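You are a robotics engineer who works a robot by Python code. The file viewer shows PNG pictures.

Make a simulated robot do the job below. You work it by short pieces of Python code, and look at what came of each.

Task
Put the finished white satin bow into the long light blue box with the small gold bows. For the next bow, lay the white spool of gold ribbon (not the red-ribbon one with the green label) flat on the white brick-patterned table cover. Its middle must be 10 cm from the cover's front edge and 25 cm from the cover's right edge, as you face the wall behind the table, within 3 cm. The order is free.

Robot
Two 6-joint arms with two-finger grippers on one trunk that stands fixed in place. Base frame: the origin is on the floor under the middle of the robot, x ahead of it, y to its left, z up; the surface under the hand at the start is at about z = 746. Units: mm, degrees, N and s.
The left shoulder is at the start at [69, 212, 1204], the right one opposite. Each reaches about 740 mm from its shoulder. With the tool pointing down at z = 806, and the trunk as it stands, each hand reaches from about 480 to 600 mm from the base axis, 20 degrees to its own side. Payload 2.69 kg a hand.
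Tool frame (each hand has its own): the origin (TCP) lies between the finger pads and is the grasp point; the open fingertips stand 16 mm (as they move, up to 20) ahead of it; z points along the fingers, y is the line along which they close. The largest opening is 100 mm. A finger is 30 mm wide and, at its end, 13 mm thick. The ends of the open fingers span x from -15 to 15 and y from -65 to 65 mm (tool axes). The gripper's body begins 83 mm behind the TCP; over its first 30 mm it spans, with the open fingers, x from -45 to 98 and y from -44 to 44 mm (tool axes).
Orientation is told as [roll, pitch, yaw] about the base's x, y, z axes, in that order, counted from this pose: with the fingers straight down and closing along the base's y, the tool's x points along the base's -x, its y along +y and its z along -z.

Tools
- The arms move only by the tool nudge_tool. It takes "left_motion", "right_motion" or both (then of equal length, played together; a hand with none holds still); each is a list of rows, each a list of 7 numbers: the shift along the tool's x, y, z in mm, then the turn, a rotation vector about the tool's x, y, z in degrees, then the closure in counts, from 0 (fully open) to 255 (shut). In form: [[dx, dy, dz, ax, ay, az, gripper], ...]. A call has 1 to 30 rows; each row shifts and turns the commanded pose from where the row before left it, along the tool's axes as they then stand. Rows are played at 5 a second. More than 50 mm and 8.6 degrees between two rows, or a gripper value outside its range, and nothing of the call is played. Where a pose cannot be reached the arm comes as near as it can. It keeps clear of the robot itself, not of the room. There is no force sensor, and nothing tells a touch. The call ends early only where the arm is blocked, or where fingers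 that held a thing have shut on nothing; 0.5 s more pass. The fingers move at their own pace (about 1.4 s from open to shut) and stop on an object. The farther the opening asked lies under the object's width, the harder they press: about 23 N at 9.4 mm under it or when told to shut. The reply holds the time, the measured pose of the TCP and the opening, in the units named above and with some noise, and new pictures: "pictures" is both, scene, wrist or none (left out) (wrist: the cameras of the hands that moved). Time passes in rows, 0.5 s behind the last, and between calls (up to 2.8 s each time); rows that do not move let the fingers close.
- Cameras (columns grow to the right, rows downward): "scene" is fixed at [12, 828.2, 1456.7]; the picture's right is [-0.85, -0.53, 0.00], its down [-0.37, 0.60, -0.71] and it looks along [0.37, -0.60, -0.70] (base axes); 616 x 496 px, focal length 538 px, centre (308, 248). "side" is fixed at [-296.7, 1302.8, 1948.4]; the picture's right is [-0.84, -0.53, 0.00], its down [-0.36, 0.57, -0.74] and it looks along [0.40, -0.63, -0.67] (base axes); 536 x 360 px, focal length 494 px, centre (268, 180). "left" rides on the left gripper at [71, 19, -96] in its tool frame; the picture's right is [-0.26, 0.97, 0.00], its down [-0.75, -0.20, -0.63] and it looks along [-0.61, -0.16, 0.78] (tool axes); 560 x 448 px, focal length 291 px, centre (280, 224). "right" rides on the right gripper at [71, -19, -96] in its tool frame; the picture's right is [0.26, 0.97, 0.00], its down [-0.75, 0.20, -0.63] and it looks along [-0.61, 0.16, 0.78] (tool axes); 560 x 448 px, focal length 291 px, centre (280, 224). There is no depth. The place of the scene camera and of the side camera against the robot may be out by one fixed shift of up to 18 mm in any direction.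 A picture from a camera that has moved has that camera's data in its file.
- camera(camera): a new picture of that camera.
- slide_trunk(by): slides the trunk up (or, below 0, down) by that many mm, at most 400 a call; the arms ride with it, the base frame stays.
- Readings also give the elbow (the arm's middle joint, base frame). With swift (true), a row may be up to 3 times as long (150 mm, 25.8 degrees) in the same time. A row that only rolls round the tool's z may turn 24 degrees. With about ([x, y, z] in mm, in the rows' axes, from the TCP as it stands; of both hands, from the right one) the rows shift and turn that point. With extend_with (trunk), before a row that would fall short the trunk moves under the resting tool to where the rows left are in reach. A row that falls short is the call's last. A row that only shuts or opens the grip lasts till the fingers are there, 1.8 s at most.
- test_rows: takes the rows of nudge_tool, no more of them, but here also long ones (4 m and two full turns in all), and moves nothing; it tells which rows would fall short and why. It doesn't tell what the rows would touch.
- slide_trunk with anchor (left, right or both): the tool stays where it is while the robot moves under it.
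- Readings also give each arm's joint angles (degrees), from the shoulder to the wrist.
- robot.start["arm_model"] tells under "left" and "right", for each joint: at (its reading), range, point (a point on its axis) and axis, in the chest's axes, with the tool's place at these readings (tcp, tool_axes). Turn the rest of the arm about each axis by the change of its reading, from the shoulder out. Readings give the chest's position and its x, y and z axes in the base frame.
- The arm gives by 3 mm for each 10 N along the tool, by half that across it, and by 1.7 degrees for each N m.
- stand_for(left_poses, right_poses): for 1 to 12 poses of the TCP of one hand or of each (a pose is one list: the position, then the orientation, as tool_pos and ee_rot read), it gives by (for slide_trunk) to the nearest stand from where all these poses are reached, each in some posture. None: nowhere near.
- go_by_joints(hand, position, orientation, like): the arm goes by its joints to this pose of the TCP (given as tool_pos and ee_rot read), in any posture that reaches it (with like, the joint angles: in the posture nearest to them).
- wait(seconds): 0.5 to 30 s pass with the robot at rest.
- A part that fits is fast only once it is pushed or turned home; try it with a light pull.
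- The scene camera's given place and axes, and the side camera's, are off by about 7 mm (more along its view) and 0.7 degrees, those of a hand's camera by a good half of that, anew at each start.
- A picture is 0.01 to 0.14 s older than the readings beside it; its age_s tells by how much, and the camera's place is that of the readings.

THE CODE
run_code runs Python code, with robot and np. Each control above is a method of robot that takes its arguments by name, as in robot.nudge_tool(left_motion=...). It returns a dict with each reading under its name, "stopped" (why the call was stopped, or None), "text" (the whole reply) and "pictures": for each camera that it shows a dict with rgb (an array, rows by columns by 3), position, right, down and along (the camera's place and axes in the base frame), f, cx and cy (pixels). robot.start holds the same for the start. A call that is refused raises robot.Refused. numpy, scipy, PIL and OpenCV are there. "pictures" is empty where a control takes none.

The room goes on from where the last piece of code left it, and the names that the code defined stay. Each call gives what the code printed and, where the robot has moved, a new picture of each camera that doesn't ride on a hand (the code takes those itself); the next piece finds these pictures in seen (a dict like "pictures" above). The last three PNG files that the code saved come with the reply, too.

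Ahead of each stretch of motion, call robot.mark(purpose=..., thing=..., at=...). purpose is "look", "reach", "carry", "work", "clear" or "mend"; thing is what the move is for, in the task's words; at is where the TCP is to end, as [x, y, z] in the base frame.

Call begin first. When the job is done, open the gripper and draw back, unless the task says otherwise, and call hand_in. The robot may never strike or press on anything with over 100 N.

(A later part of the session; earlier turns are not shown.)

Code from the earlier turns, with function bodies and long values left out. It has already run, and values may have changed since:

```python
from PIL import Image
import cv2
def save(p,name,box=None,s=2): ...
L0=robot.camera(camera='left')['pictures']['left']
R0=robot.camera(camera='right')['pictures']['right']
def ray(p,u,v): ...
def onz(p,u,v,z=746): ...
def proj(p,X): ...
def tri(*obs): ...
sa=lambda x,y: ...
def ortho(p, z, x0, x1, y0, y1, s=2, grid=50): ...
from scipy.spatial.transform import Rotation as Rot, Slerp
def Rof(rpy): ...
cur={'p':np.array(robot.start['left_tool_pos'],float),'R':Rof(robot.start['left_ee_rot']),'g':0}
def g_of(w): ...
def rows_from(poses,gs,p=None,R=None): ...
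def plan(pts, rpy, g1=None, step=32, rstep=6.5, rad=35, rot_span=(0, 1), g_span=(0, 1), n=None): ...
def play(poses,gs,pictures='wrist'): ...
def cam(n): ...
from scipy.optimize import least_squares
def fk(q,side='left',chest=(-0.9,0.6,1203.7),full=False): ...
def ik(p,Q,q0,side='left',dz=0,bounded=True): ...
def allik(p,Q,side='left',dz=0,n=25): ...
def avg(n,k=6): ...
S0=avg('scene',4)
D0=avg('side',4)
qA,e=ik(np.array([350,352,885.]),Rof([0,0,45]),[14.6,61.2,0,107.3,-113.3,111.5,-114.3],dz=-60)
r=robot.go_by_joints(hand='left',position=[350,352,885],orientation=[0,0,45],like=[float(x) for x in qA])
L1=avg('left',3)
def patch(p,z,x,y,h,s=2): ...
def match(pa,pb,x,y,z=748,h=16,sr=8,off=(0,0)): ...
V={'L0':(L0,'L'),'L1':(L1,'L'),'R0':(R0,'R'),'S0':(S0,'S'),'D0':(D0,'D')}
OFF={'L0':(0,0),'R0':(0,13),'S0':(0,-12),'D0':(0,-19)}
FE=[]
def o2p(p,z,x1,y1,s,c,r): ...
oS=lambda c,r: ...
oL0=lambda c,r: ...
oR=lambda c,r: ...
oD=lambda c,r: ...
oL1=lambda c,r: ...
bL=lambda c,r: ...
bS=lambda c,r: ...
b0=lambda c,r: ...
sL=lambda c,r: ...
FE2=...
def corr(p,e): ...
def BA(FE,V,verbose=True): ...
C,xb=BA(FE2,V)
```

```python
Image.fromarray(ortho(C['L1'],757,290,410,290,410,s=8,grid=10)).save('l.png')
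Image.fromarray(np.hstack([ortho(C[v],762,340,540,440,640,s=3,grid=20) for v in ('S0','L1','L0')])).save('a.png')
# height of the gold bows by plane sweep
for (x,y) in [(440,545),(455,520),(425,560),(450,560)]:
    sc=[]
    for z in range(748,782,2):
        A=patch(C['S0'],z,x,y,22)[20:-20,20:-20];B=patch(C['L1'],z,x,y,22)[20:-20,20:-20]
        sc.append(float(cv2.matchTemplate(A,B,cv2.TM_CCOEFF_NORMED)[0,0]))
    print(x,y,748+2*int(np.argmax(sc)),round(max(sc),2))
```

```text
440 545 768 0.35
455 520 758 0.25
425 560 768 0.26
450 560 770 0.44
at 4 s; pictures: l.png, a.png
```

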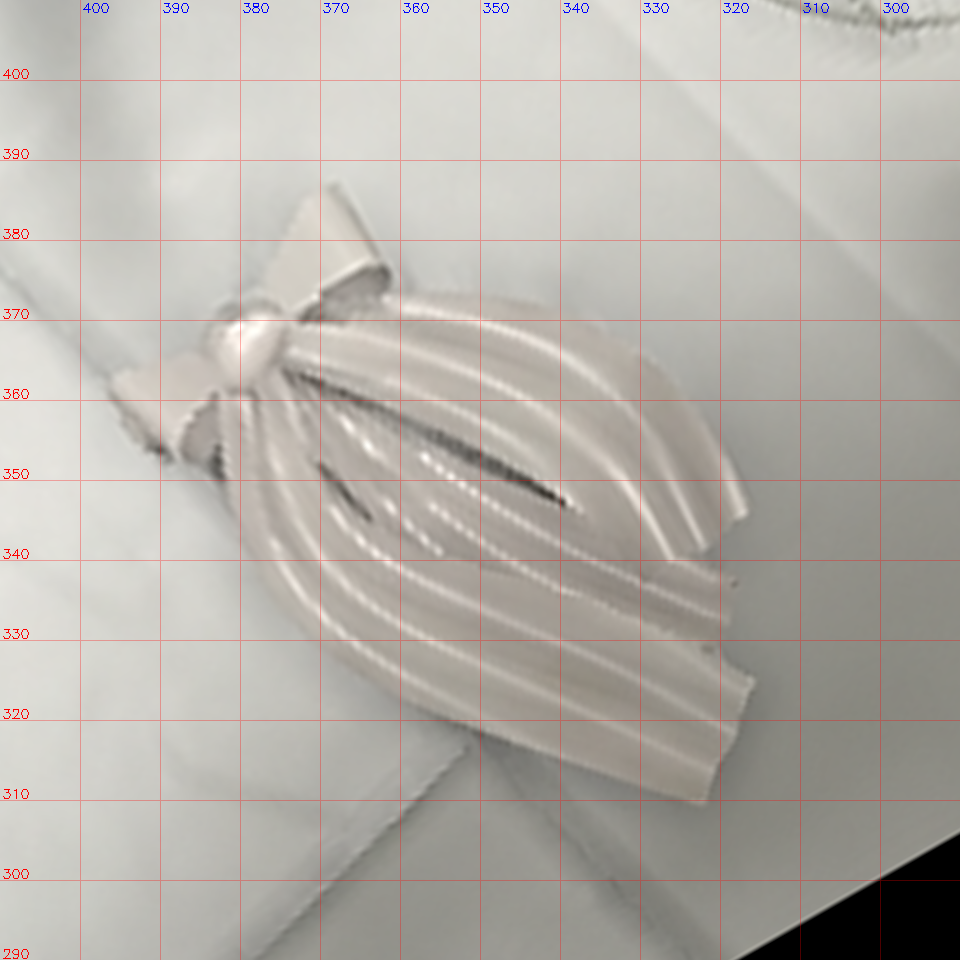

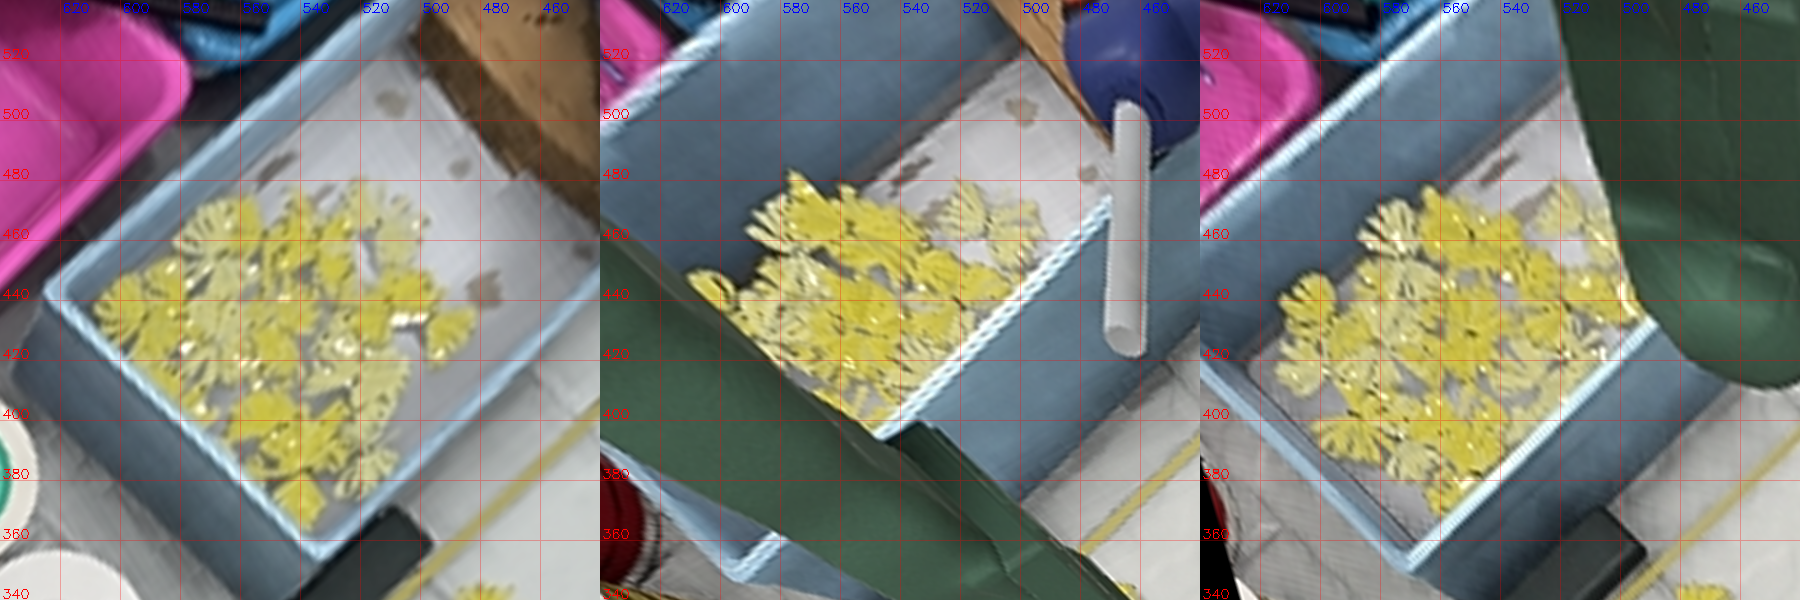

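```python
robot.mark(purpose='reach',thing='white satin bow',at=[348,351,770])
r=play(*plan([[348,351,795]],[0,0,48],g1=g_of(76),step=25))
L2=avg('left',3);save(L2,'l.png',s=2.5)
Image.fromarray(ortho(corr(L2,xb[:6]),757,290,410,290,410,s=8,grid=10)).save('r.png')
```

```text
stopped None t 5.8 cmd [348. 351. 795.] pos [347.7, 351.5, 796.0] [0.1, 0.3, 47.9] w 77.5 q [6.3, 49.7, 0.0, 101.4, -128.4, 103.4, -121.3] chest [0.8, -0.2, 1144.6]
at 6 s; pictures: scene, side, l.png, r.png
```

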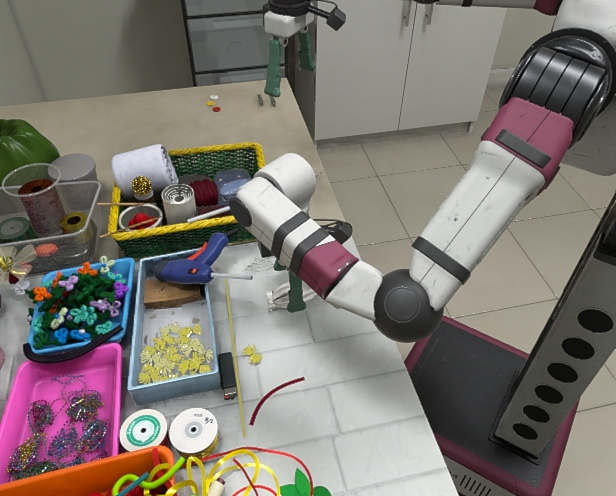

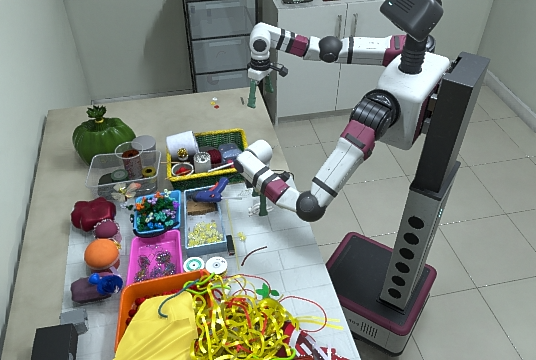

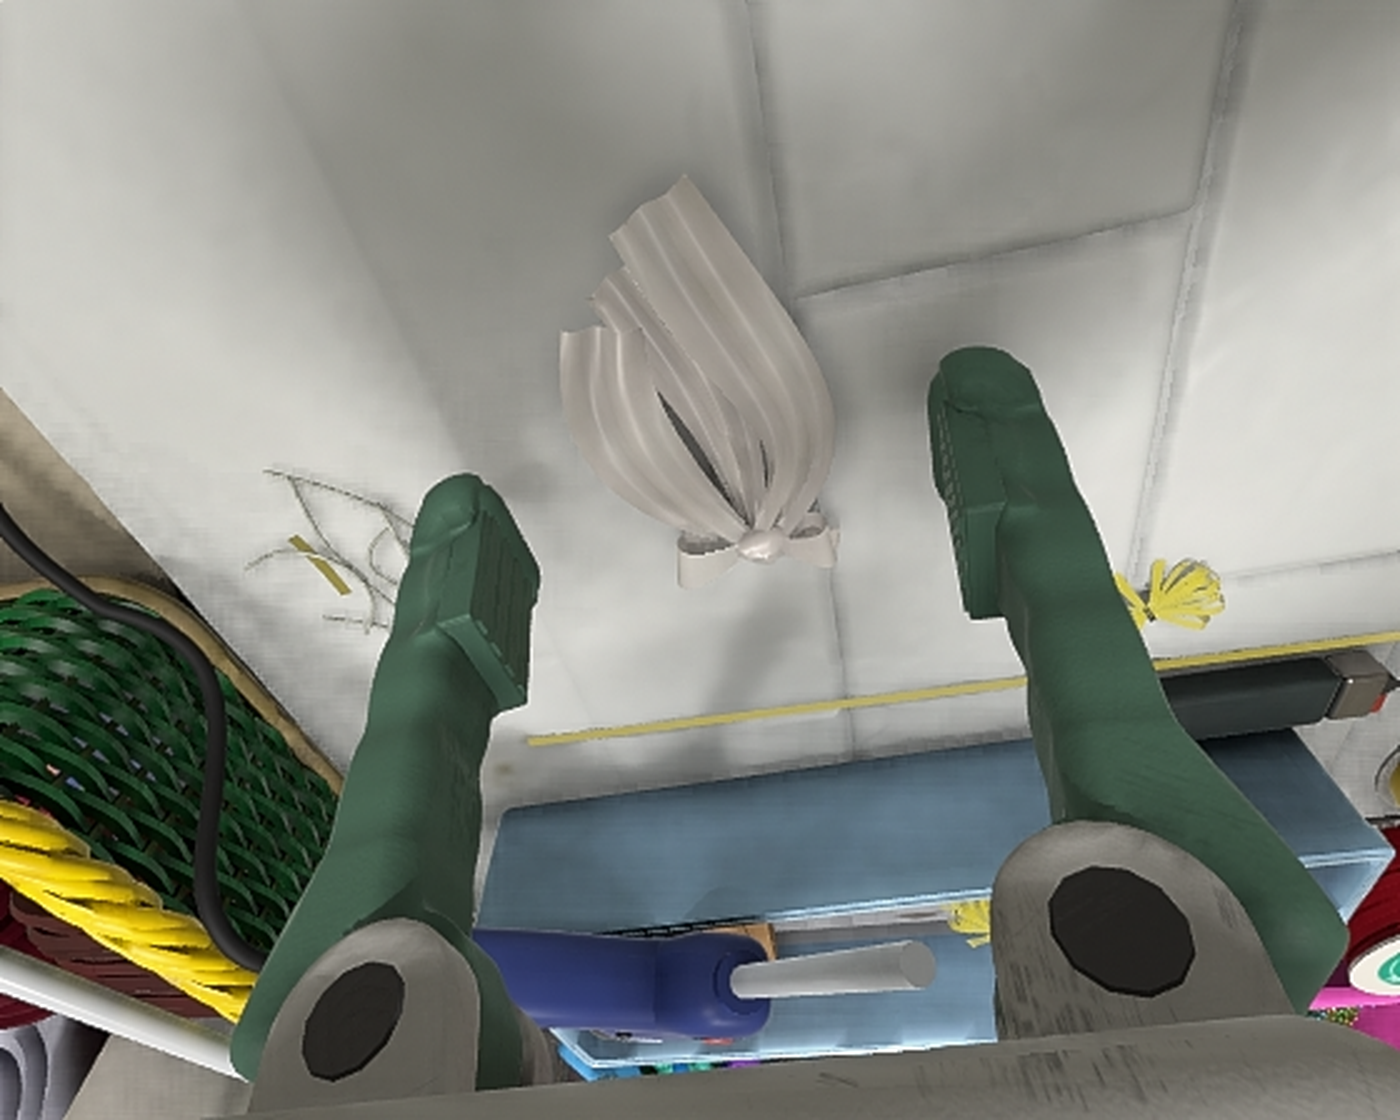

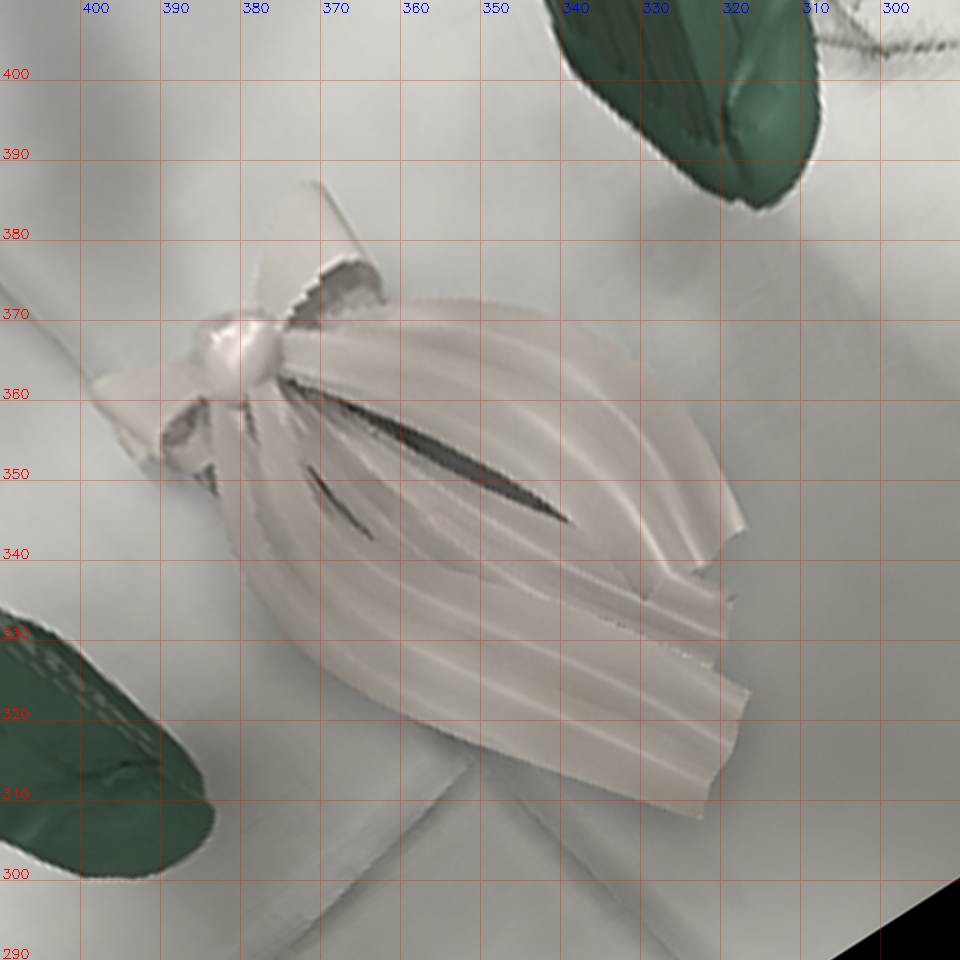

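```python
V['L2']=(L2,'L');c2=corr(L2,xb[:6])
FE3=[(n,dict(o)) for n,o in FE2]
d={n:o for n,o in FE3}
o2=lambda c,r:o2p(c2,757,410,410,8,c,r)
d['tail1']['L2']=o2(702,819);d['tail1b']['L2']=o2(751,692);d['tail2']['L2']=o2(747,530);d['knot']['L2']=o2(236,356)
d['stick end']['L2']=(916/2.5,965/2.5);d['box near-left']['L2']=(1388/2.5,851/2.5)
for x,y in [(436,292),(476,365),(407,441),(267,401)]:
    X,sc=match(C['L1'],c2,x,y,z=751,h=9,sr=5);print(X-[x,y,751],sc)
    if sc>.6: FE3.append(('plane',{'L1':proj(C['L1'],[x,y,751]),'L2':proj(c2,X)}))
C,xb=BA(FE3,V)
```

```text
[-0.9  0.8  0. ] 0.9381083250045776
[-3.2  3.8  0. ] 0.8072535991668701
[-1.7  1.2  0. ] 0.9076765775680542
[-1.7  0.3  0. ] 0.9381637573242188
L [-1.24 -0.07 -2.85  0.09 -0.1   0.36] [1.39 1.75 2.19 0.15 0.18 0.2 ]
R [-1.79 -2.32 -0.89  0.32 -0.04 -1.13] [2.16 2.25 2.53 0.27 0.24 0.33]
S [-5.6   0.12 -0.08 -0.4   0.15 -0.76] [4.05 3.9  3.45 0.22 0.25 0.24]
D [-3.4   2.07 16.27 -0.32 -0.17 -0.48] [7.16 7.25 7.38 0.26 0.25 0.3 ]
plane z 751.2817874990601 2.597867586353589
plane [435.  291.6 751.5] {'L1': 0.2, 'L0': 0.1, 'S0': 0.3, 'D0': 0.2}
plane [475.4 365.  751.3] {'L1': 0.2, 'L0': 0.3, 'R0': 0.2}
plane [421.7 307.7 751.7] {'L1': 0.2, 'L0': 0.3, 'R0': 0.3}
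plane [405.8 440.9 750.7] {'L1': 0.8, 'L0': 0.4, 'S0': 0.7, 'D0': 0.3}
plane [266.4 400.5 751. ] {'L1': 0.2, 'L0': 0.4, 'S0': 0.1, 'D0': 0.2}
plane [261.6 567.5 751.7] {'L1': 0.2, 'S0': 0.2, 'D0': 0.1}
plane [245.1 466.1 751.6] {'L1': 0.1, 'S0': 0.3, 'D0': 0.2}
plane [246.8 275.9 751. ] {'L0': 0.3, 'S0': 0.5, 'D0': 0.3}
greenspool [366.9 663.9 787.1] {'L1': 0.0, 'S0': 0.0, 'D0': 0.1}
goldspool [313.9 627.5 784.7] {'L1': 0.0, 'S0': 0.0, 'D0': 0.0}
box near-left [336.6 547.8 798.2] {'L1': 0.6, 'S0': 0.8, 'L0': 0.9, 'D0': 0.3, 'L2': 0.3}
box far-right [578.  448.6 798.8] {'L1': 1.0, 'S0': 0.7, 'R0': 0.4, 'D0': 0.4}
stick end [375.  409.7 842.3] {'L1': 0.5, 'S0': 0.3, 'L2': 0.3}
stick root [444.8 424.2 818.9] {'L1': 0.4, 'S0': 0.7}
gun switch [472.4 434.2 822.1] {'L1': 0.1, 'S0': 0.3, 'D0': 0.4}
wood corner [529.8 502.1 774.2] {'L1': 0.3, 'S0': 0.4}
white stick [478.  220.7 827.5] {'L1': 0.4, 'S0': 0.5, 'L0': 0.4, 'R0': 0.5}
tube [490.2 169.6 751.1] {'L1': 0.4, 'L0': 0.4, 'R0': 0.7, 'S0': 0.7}
knot [365.8 378.6 758.4] {'L1': 0.6, 'S0': 0.3, 'L0': 0.2, 'L2': 0.4}
tail1 [308.6 321.6 757.5] {'L1': 0.6, 'S0': 1.1, 'L0': 0.1, 'L2': 0.5}
tail1b [324.2 315.4 756.6] {'L1': 0.2, 'S0': 0.9, 'L0': 0.9, 'L2': 0.5}
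tail2 [345.6 316.  754.7] {'L1': 0.3, 'S0': 0.2, 'L0': 0.2, 'L2': 0.3}
slit [347.1 339.4 755.4] {'L1': 0.9, 'S0': 0.7, 'L0': 2.7}
loop [384.6 367.6 759.6] {'L1': 0.6, 'S0': 1.1, 'L0': 0.5}
plane [435.2 291.8 751.4] {'L1': 0.2, 'L2': 0.2}
plane [473.7 366.8 751.2] {'L1': 2.5, 'L2': 1.0}
plane [406.  440.6 751.3] {'L1': 0.1, 'L2': 0.1}
plane [266.3 400.6 751.1] {'L1': 0.3, 'L2': 0.2}
at 6 s; pictures: none, as the robot has not moved
```

```python
ps,gs=plan([[346.8,351,770]],[0,0,48],g1=g_of(70),n=3)
ps.append(ps[-1]);gs.append(g_of(38))
r=play(ps,gs)
L3=cam('left');save(L3,'l.png',s=2.5)
```

```text
stopped None t 8.0 cmd [346.8 351.  770. ] pos [346.4, 350.8, 770.4] [-0.2, -0.1, 47.9] w 37.6 q [4.6, 46.8, 0.0, 99.2, -132.2, 100.4, -124.0] chest [0.8, -0.2, 1144.6]
at 8 s; pictures: scene, side, l.png
```

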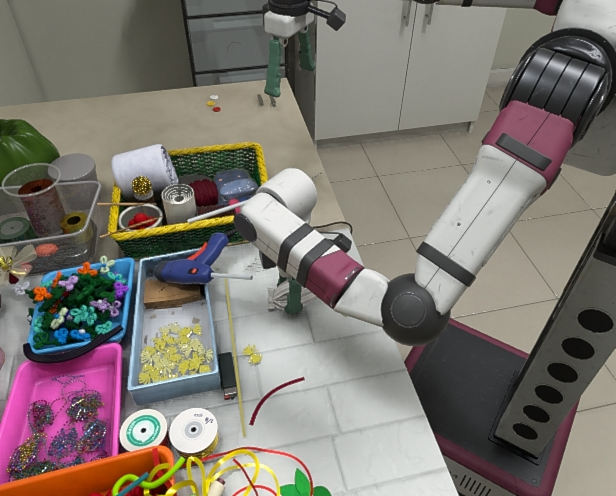

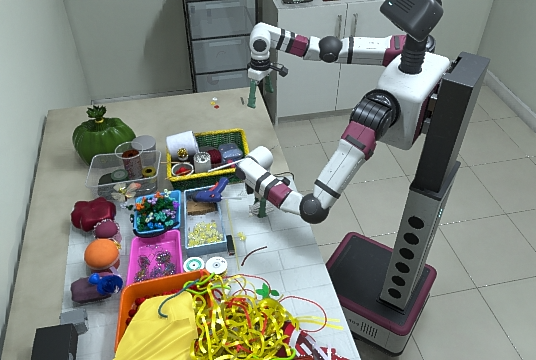

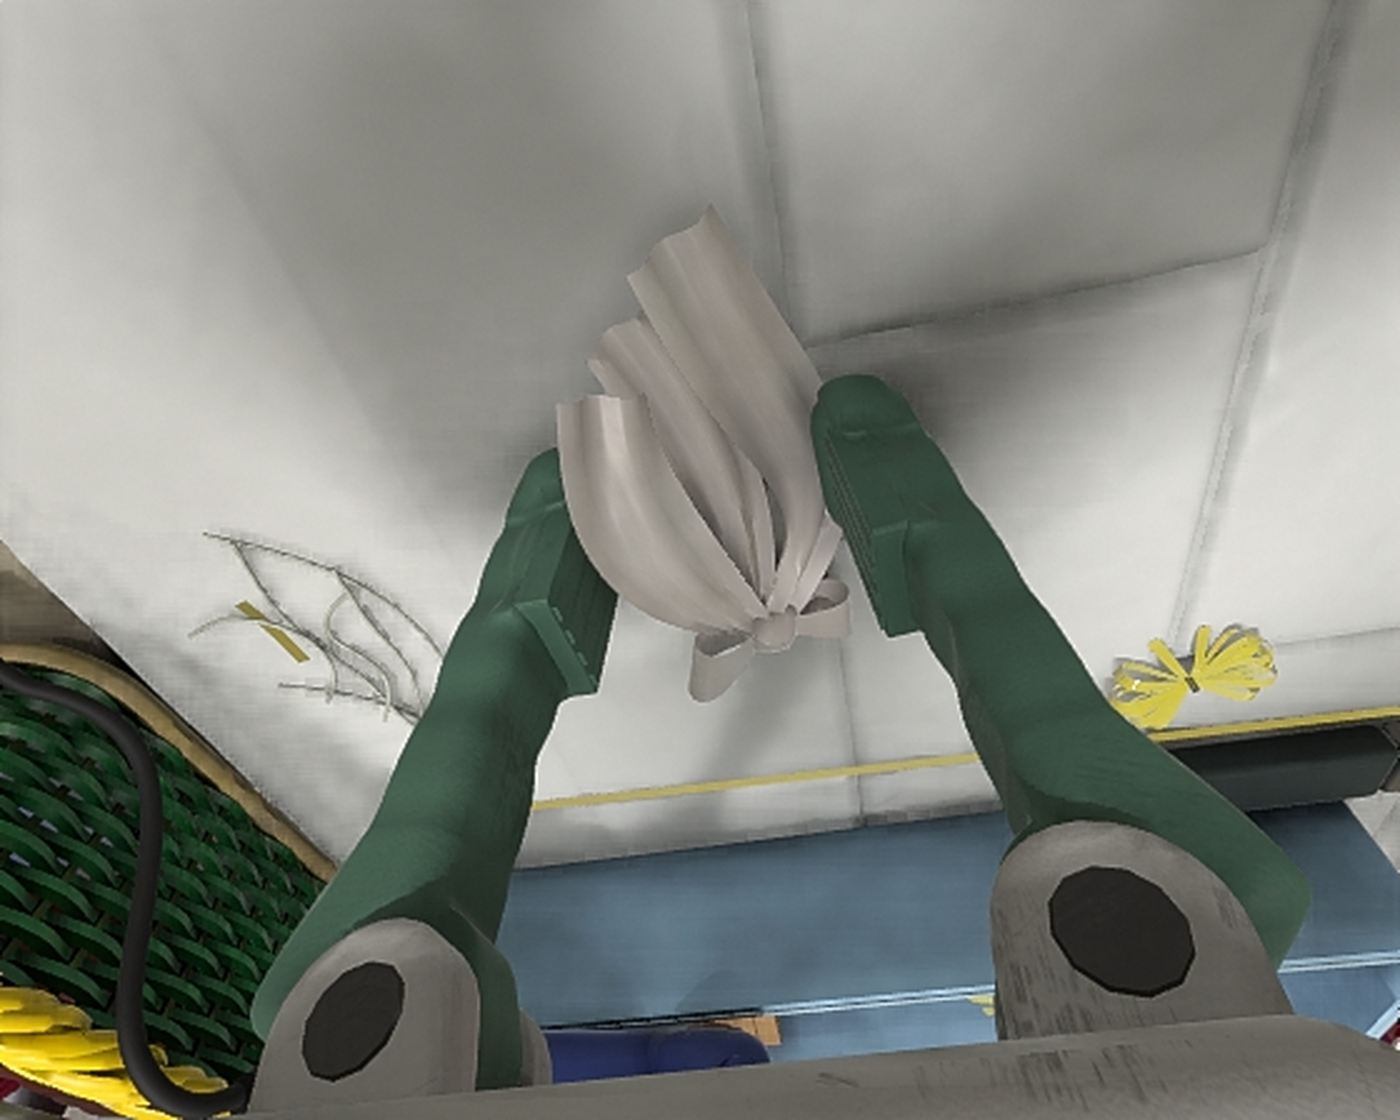

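```python
BP={'tail1':[308.6,321.6,757.5],'tail1b':[324.2,315.4,756.6],'tail2':[345.6,316,754.7],'knot':[365.8,378.6,758.4],'loop':[384.6,367.6,759.6]}
def bowfit(p,obs,x0=np.zeros(6)):
    c=corr(p,xb[:6]);c0=np.array([347,351,757.])
    def T(x,X): return Rot.from_rotvec(np.radians(x[3:])).apply(np.array(X)-c0)+c0+x[:3]
    s=least_squares(lambda x:np.concatenate([proj(c,T(x,BP[k]))-np.array(v)/2.5 for k,v in obs.items()]),x0)
    print(s.x,s.fun,{k:T(s.x,BP[k]) for k in BP});return s.x
bowfit(L3,{'tail1':(711,204),'tail1b':(627,277),'tail2':(556,406),'knot':(773,630),'loop':(697,700)})
save(seen['scene'],'a.png',(245,260,335,330),12)
save(L3,'l.png',(180,70,400,300),5)
```

```text
[ -2.3   3.    3.  -19.3 -26.2  -4.3] [-0.2 -0.2 -0.4 -0.1  0.9  0.2  0.4 -0.  -0.8  0.1] {'tail1': array([305.8, 326.3, 752.2]), 'tail1b': array([319.2, 320.2, 760.2]), 'tail2': array([339.3, 320.2, 768. ]), 'knot': array([365. , 380.5, 761.2]), 'loop': array([379.7, 370.6, 773.9])}
at 8 s; pictures: a.png, l.png
```

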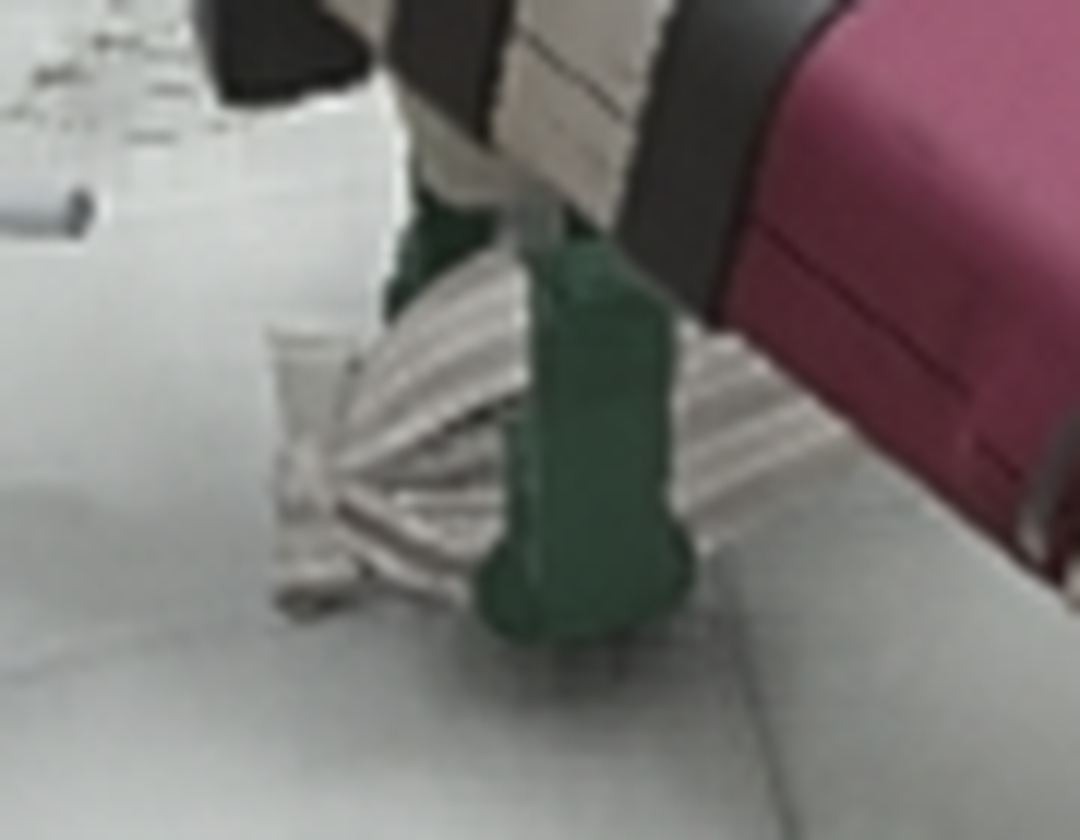

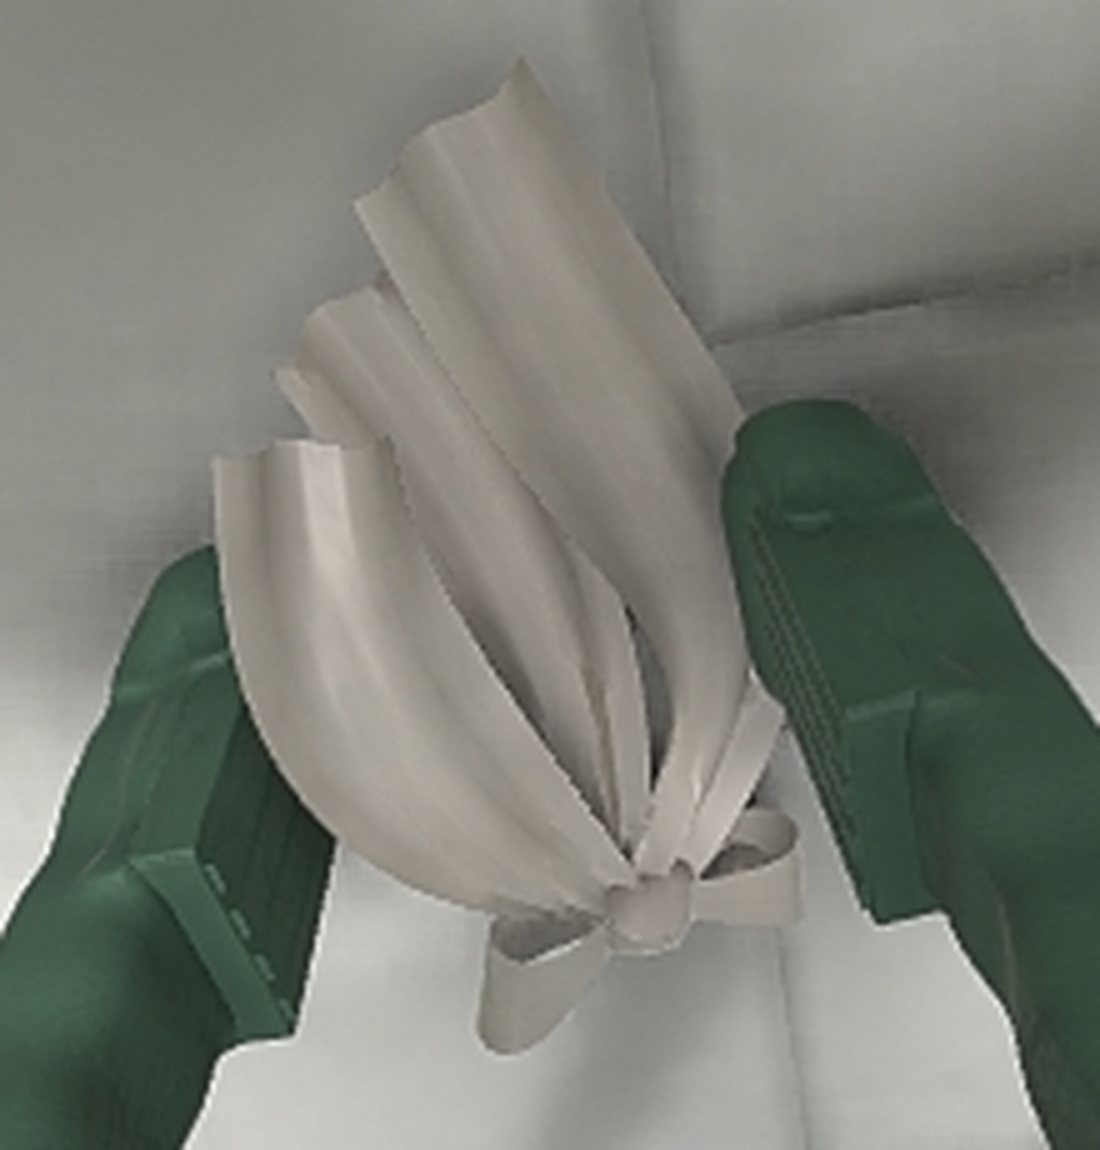

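```python
r=play([(cur['p'],cur['R'])],[g_of(24)])
L4=cam('left');save(L4,'l.png',s=2.5);save(cam('scene'),'a.png',(245,260,335,330),12)
```

```text
stopped None t 9.3 cmd [346.8 351.  770. ] pos [345.4, 350.2, 772.6] [0.1, -0.1, 47.9] w 25.7 q [4.7, 46.8, 0.0, 99.5, -132.3, 101.1, -123.7] chest [-0.0, -1.2, 1145.5]
at 9 s; pictures: scene, side, l.png, a.png
```

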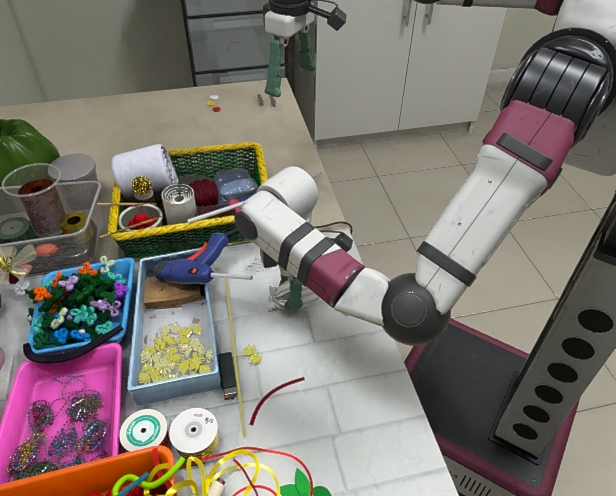

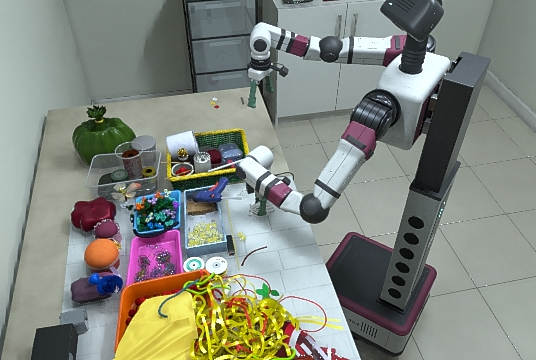

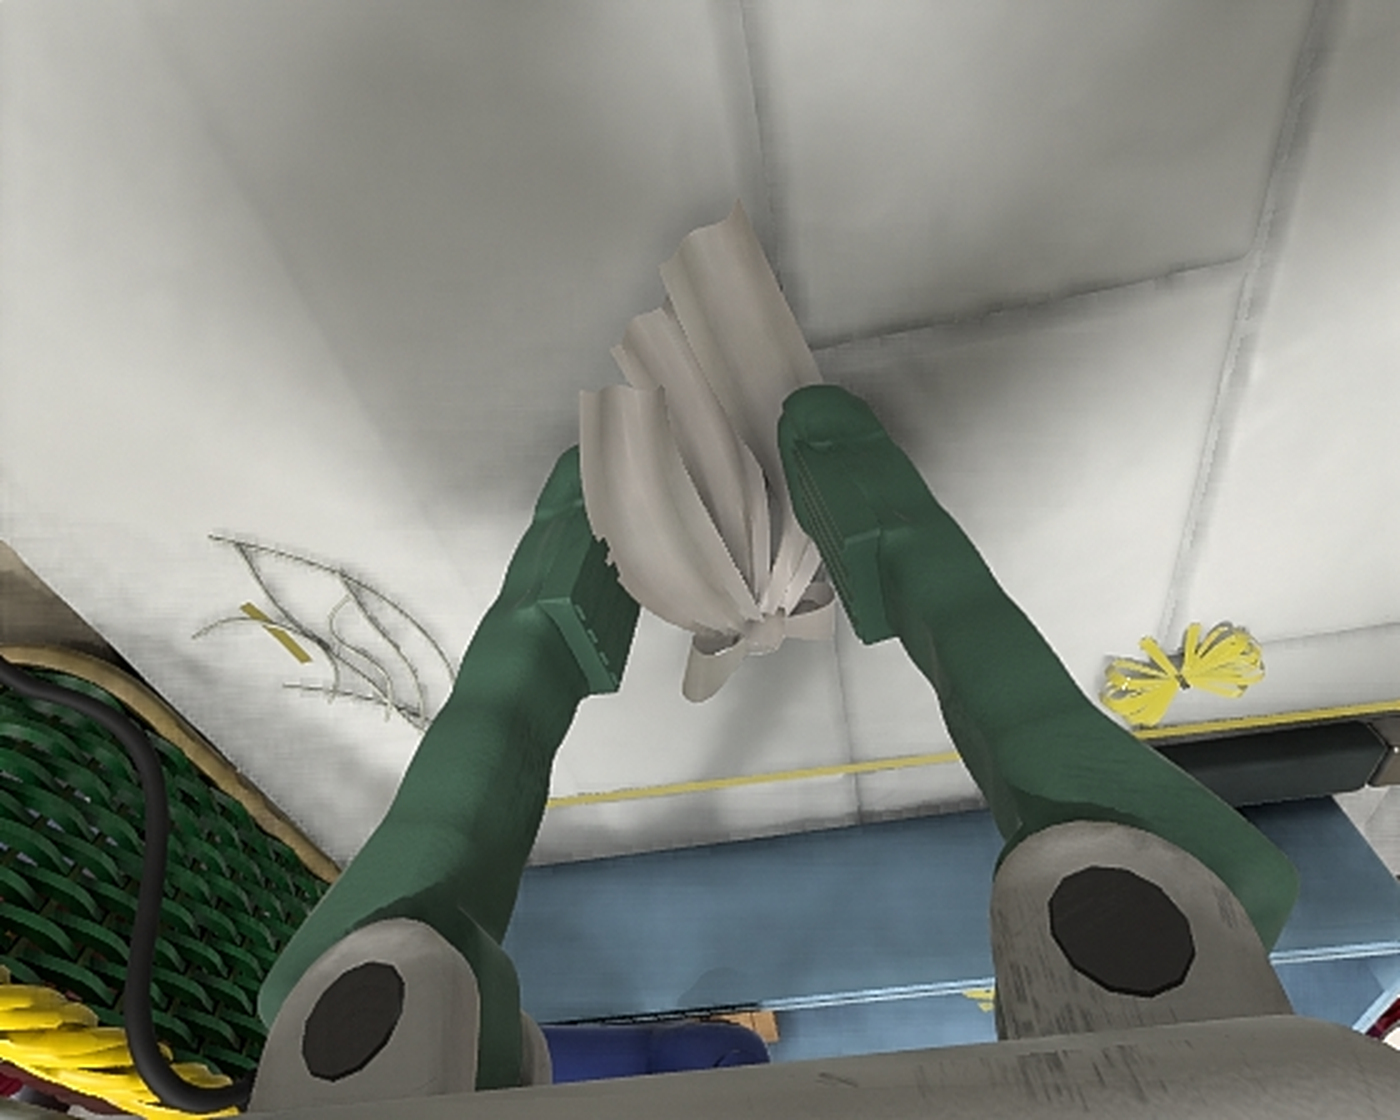

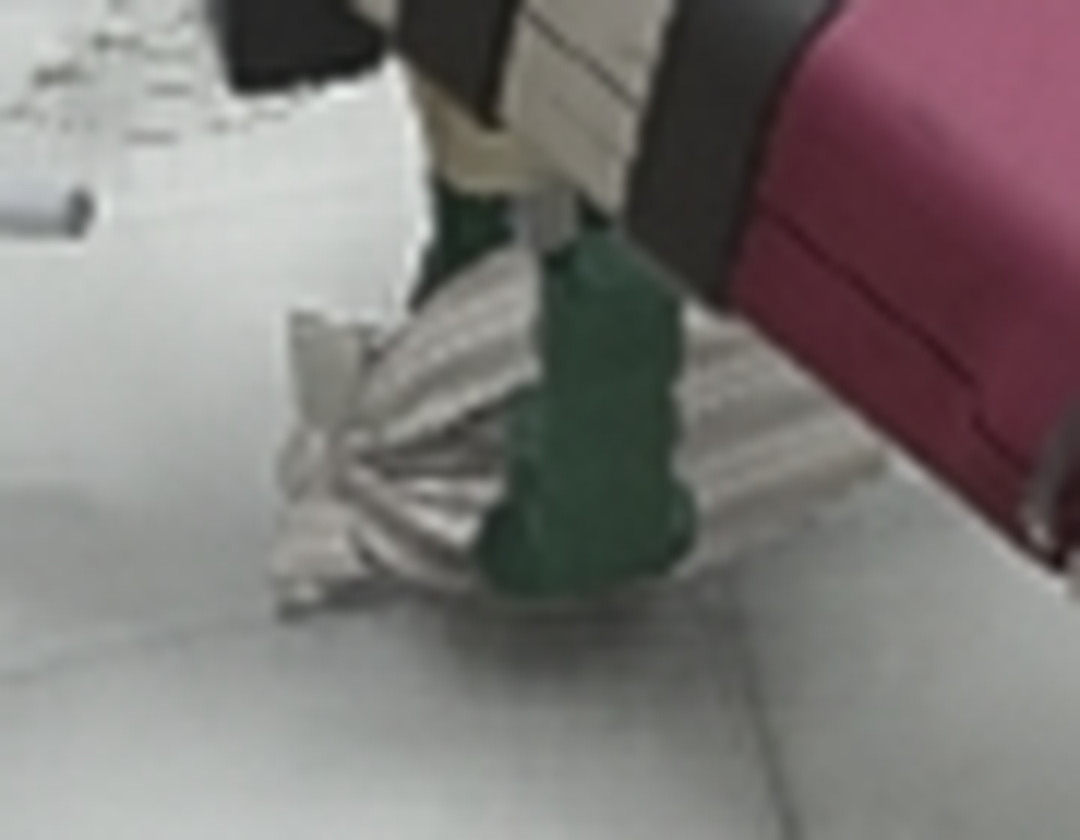

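```python
R48=Rof([0,0,48])
def hit(p,uv,tcp,yt):
    o,dv=ray(p,*uv);n=R48[:,1];t=(yt-(o-tcp)@n)/(dv@n);X=o+t*dv
    return X,R48.T@(X-tcp)
for yt in (24,27,30,32): print(yt,hit(C['S0'],(245+585/12,260+645/12),np.array([346.6,350.9,770.4]),yt))
print('finger sides',hit(C['S0'],(245+474/12,260+590/12),np.array([346.6,350.9,770.4]),26),hit(C['S0'],(245+697/12,260+570/12),np.array([346.6,350.9,770.4]),26))
bowfit(L4,{'tail1':(740,199),'tail1b':(660,268),'tail2':(580,392),'knot':(765,636),'loop':(690,700)},np.array([-2,3,3,-19,-26,-4.]))
# finger outline against the nominal geometry
def overlay(p,tcp,R,w,name,cs):
    im=cv2.resize(np.asarray(p['rgb']).astype(np.uint8),None,fx=2.5,fy=2.5,interpolation=cv2.INTER_CUBIC)
    for c,col in cs:
      for s in (-1,1):
        pts=[proj(c,tcp+R@np.array([x,s*y,16]))*2.5 for x,y in [(-15,w/2),(15,w/2),(15,w/2+15),(-15,w/2+15)]]
        cv2.polylines(im,[np.int32(pts)],True,col,1)
        pts=[proj(c,tcp+R@np.array([x,s*w/2,z]))*2.5 for x,z in [(-15,16),(15,16),(15,-16),(-15,-16)]]
        cv2.polylines(im,[np.int32(pts)],True,col,1)
    Image.fromarray(im).crop((250,280,1250,800)).save(name)
overlay(L1,np.array([349.5,352,885.1]),Rof([0,0,45]),100,'l.png',[(L1,(255,0,0)),(corr(L1,xb[:6]),(255,255,0))])
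```

```text
24 (array([328.1, 366.2, 738.5]), array([ 1. , 24. , 31.9]))
27 (array([326.4, 368.8, 742.5]), array([ 0.3, 27. , 27.9]))
30 (array([324.6, 371.3, 746.5]), array([-0.5, 30. , 23.9]))
32 (array([323.5, 373. , 749.1]), array([-1. , 32. , 21.3]))
finger sides (array([337.3, 379.5, 758.6]), array([-15. ,  26. ,  11.8])) (array([316.1, 355.9, 752.5]), array([16.7, 26. , 17.9]))
[ -4.9   1.7   4.9 -22.3 -29.2  -9.6] [ 0.6  0.9 -0.9 -0.8  0.4  0.2  0.4 -1.2 -0.5  0.9] {'tail1': array([301.5, 328.4, 752.4]), 'tail1b': array([313.7, 321.4, 761.5]), 'tail2': array([333.2, 319.9, 770.6]), 'knot': array([364.6, 377.4, 763.7]), 'loop': array([377.5, 366.7, 777.7])}
at 9 s; pictures: l.png
```

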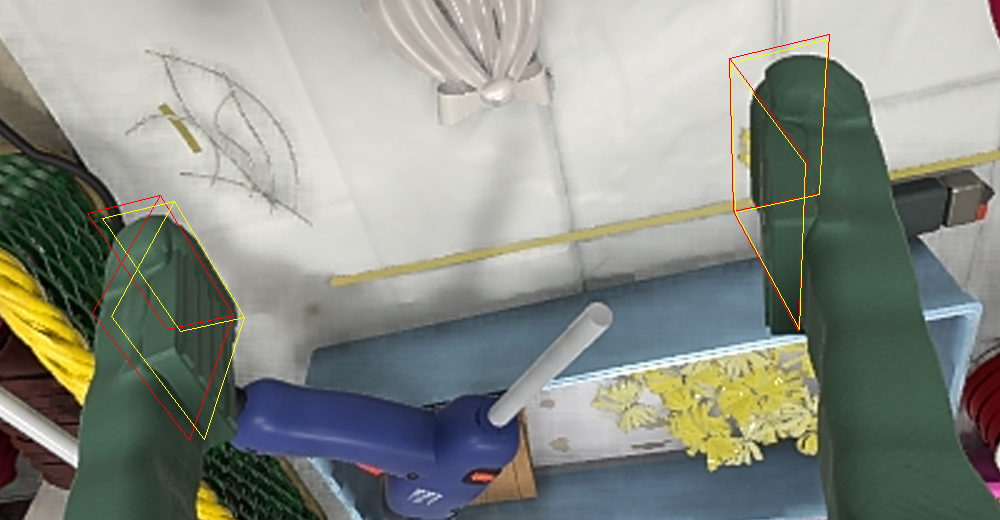

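```python
robot.mark(purpose='mend',thing='white satin bow',at=[346,351,766])
r=play([(cur['p'],cur['R'])],[g_of(70)])
L5=avg('left',3);save(L5,'l.png',s=2.5)
Image.fromarray(ortho(corr(L5,xb[:6]),757,290,410,290,410,s=8,grid=10)).save('r.png')
save(cam('scene'),'a.png',(245,260,335,330),12)
```

```text
stopped None t 10.4 cmd [346.8 351.  770. ] pos [348.0, 351.9, 770.0] [0.2, 0.0, 47.9] w 70.1 q [4.8, 46.5, 0.0, 99.1, -132.7, 101.0, -123.9] chest [0.0, -0.0, 1144.4]
at 10 s; pictures: scene, side, l.png, r.png, a.png
```

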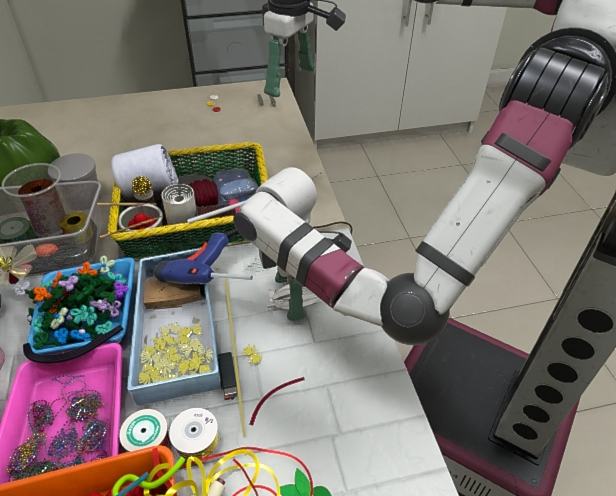

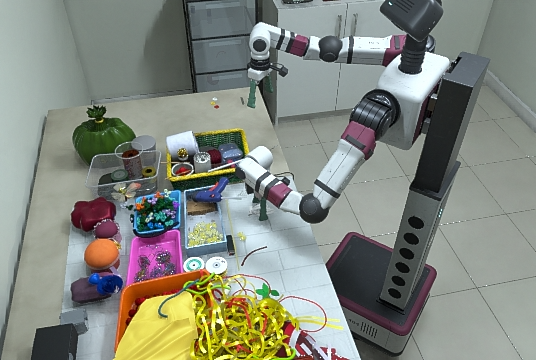

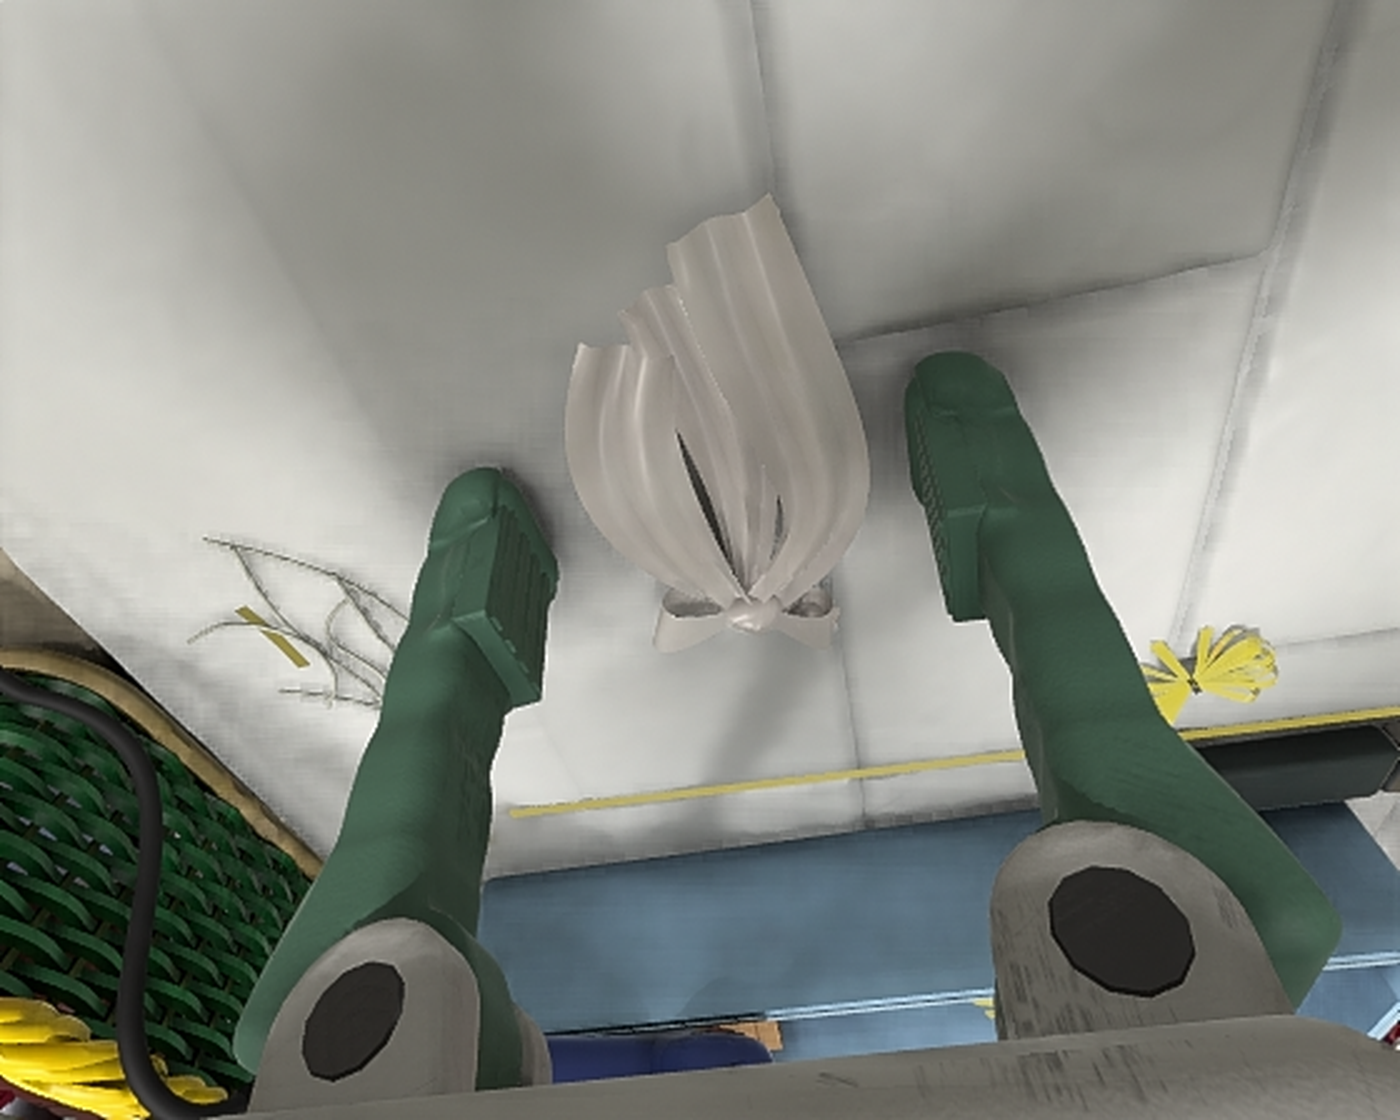

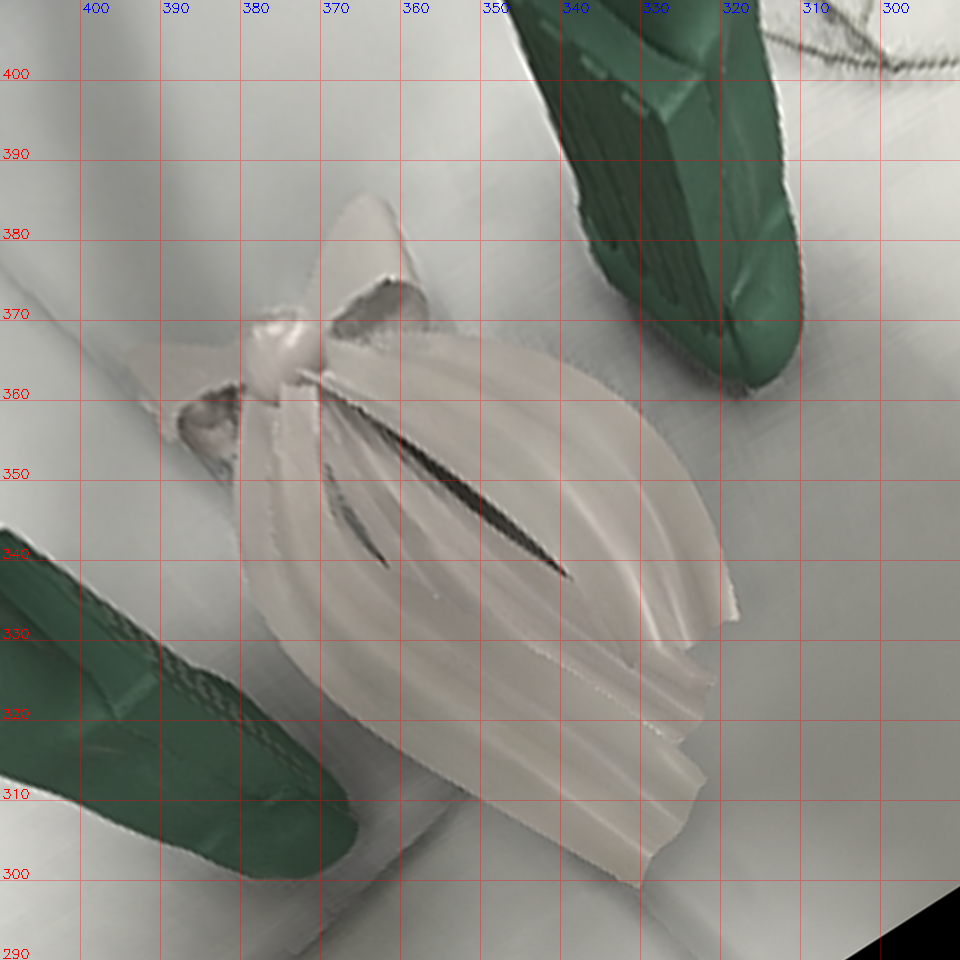

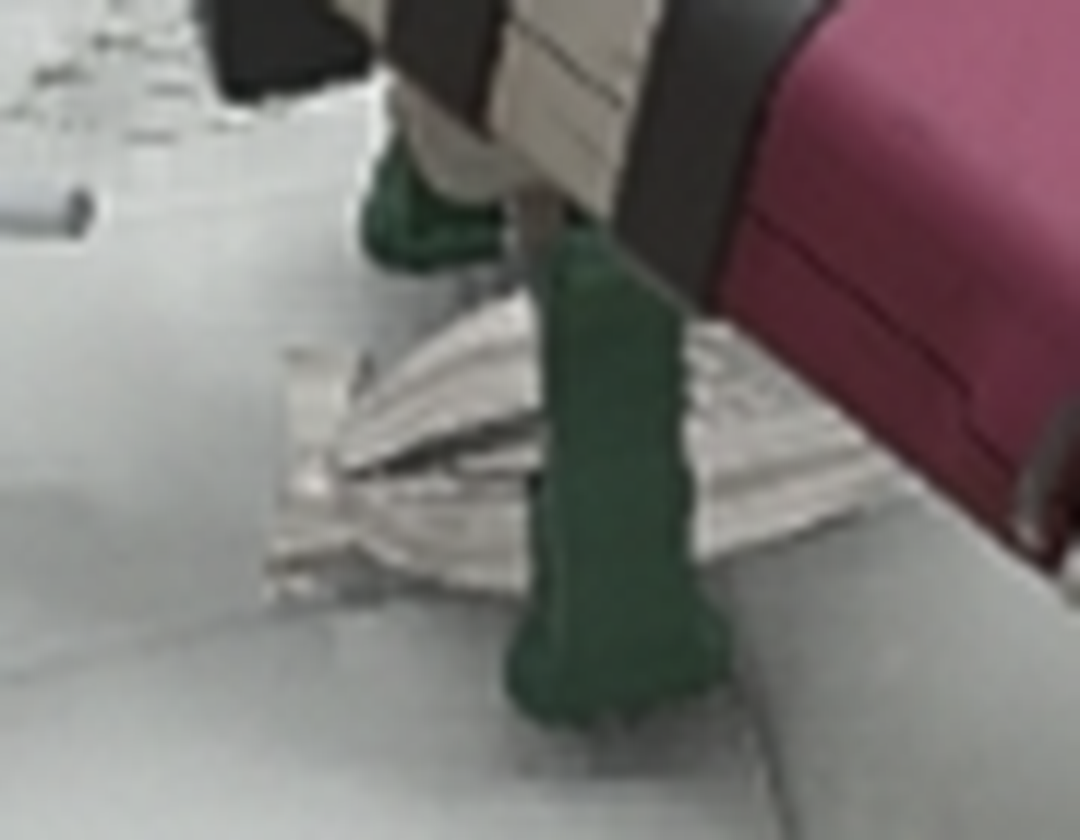

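```python
robot.mark(purpose='mend',thing='white satin bow',at=[344,349,765])
r=play(*plan([[343.7,348.7,765]],[0,0,42],g1=g_of(62),n=2))
L6=avg('left',4);save(L6,'l.png',(140,70,430,300),4);print(L6['position']-L5['position'])
save(cam('scene'),'a.png',(245,260,335,330),12)
```

```text
stopped None t 11.3 cmd [343.7 348.7 765. ] pos [344.2, 350.4, 770.1] [0.0, -0.4, 42.2] w 62.0 q [4.2, 46.4, 0.0, 99.9, -132.9, 100.5, -129.2] chest [0.5, -0.2, 1145.2]
[-6.8  5.3 -1.8]
at 11 s; pictures: scene, side, l.png, a.png
```

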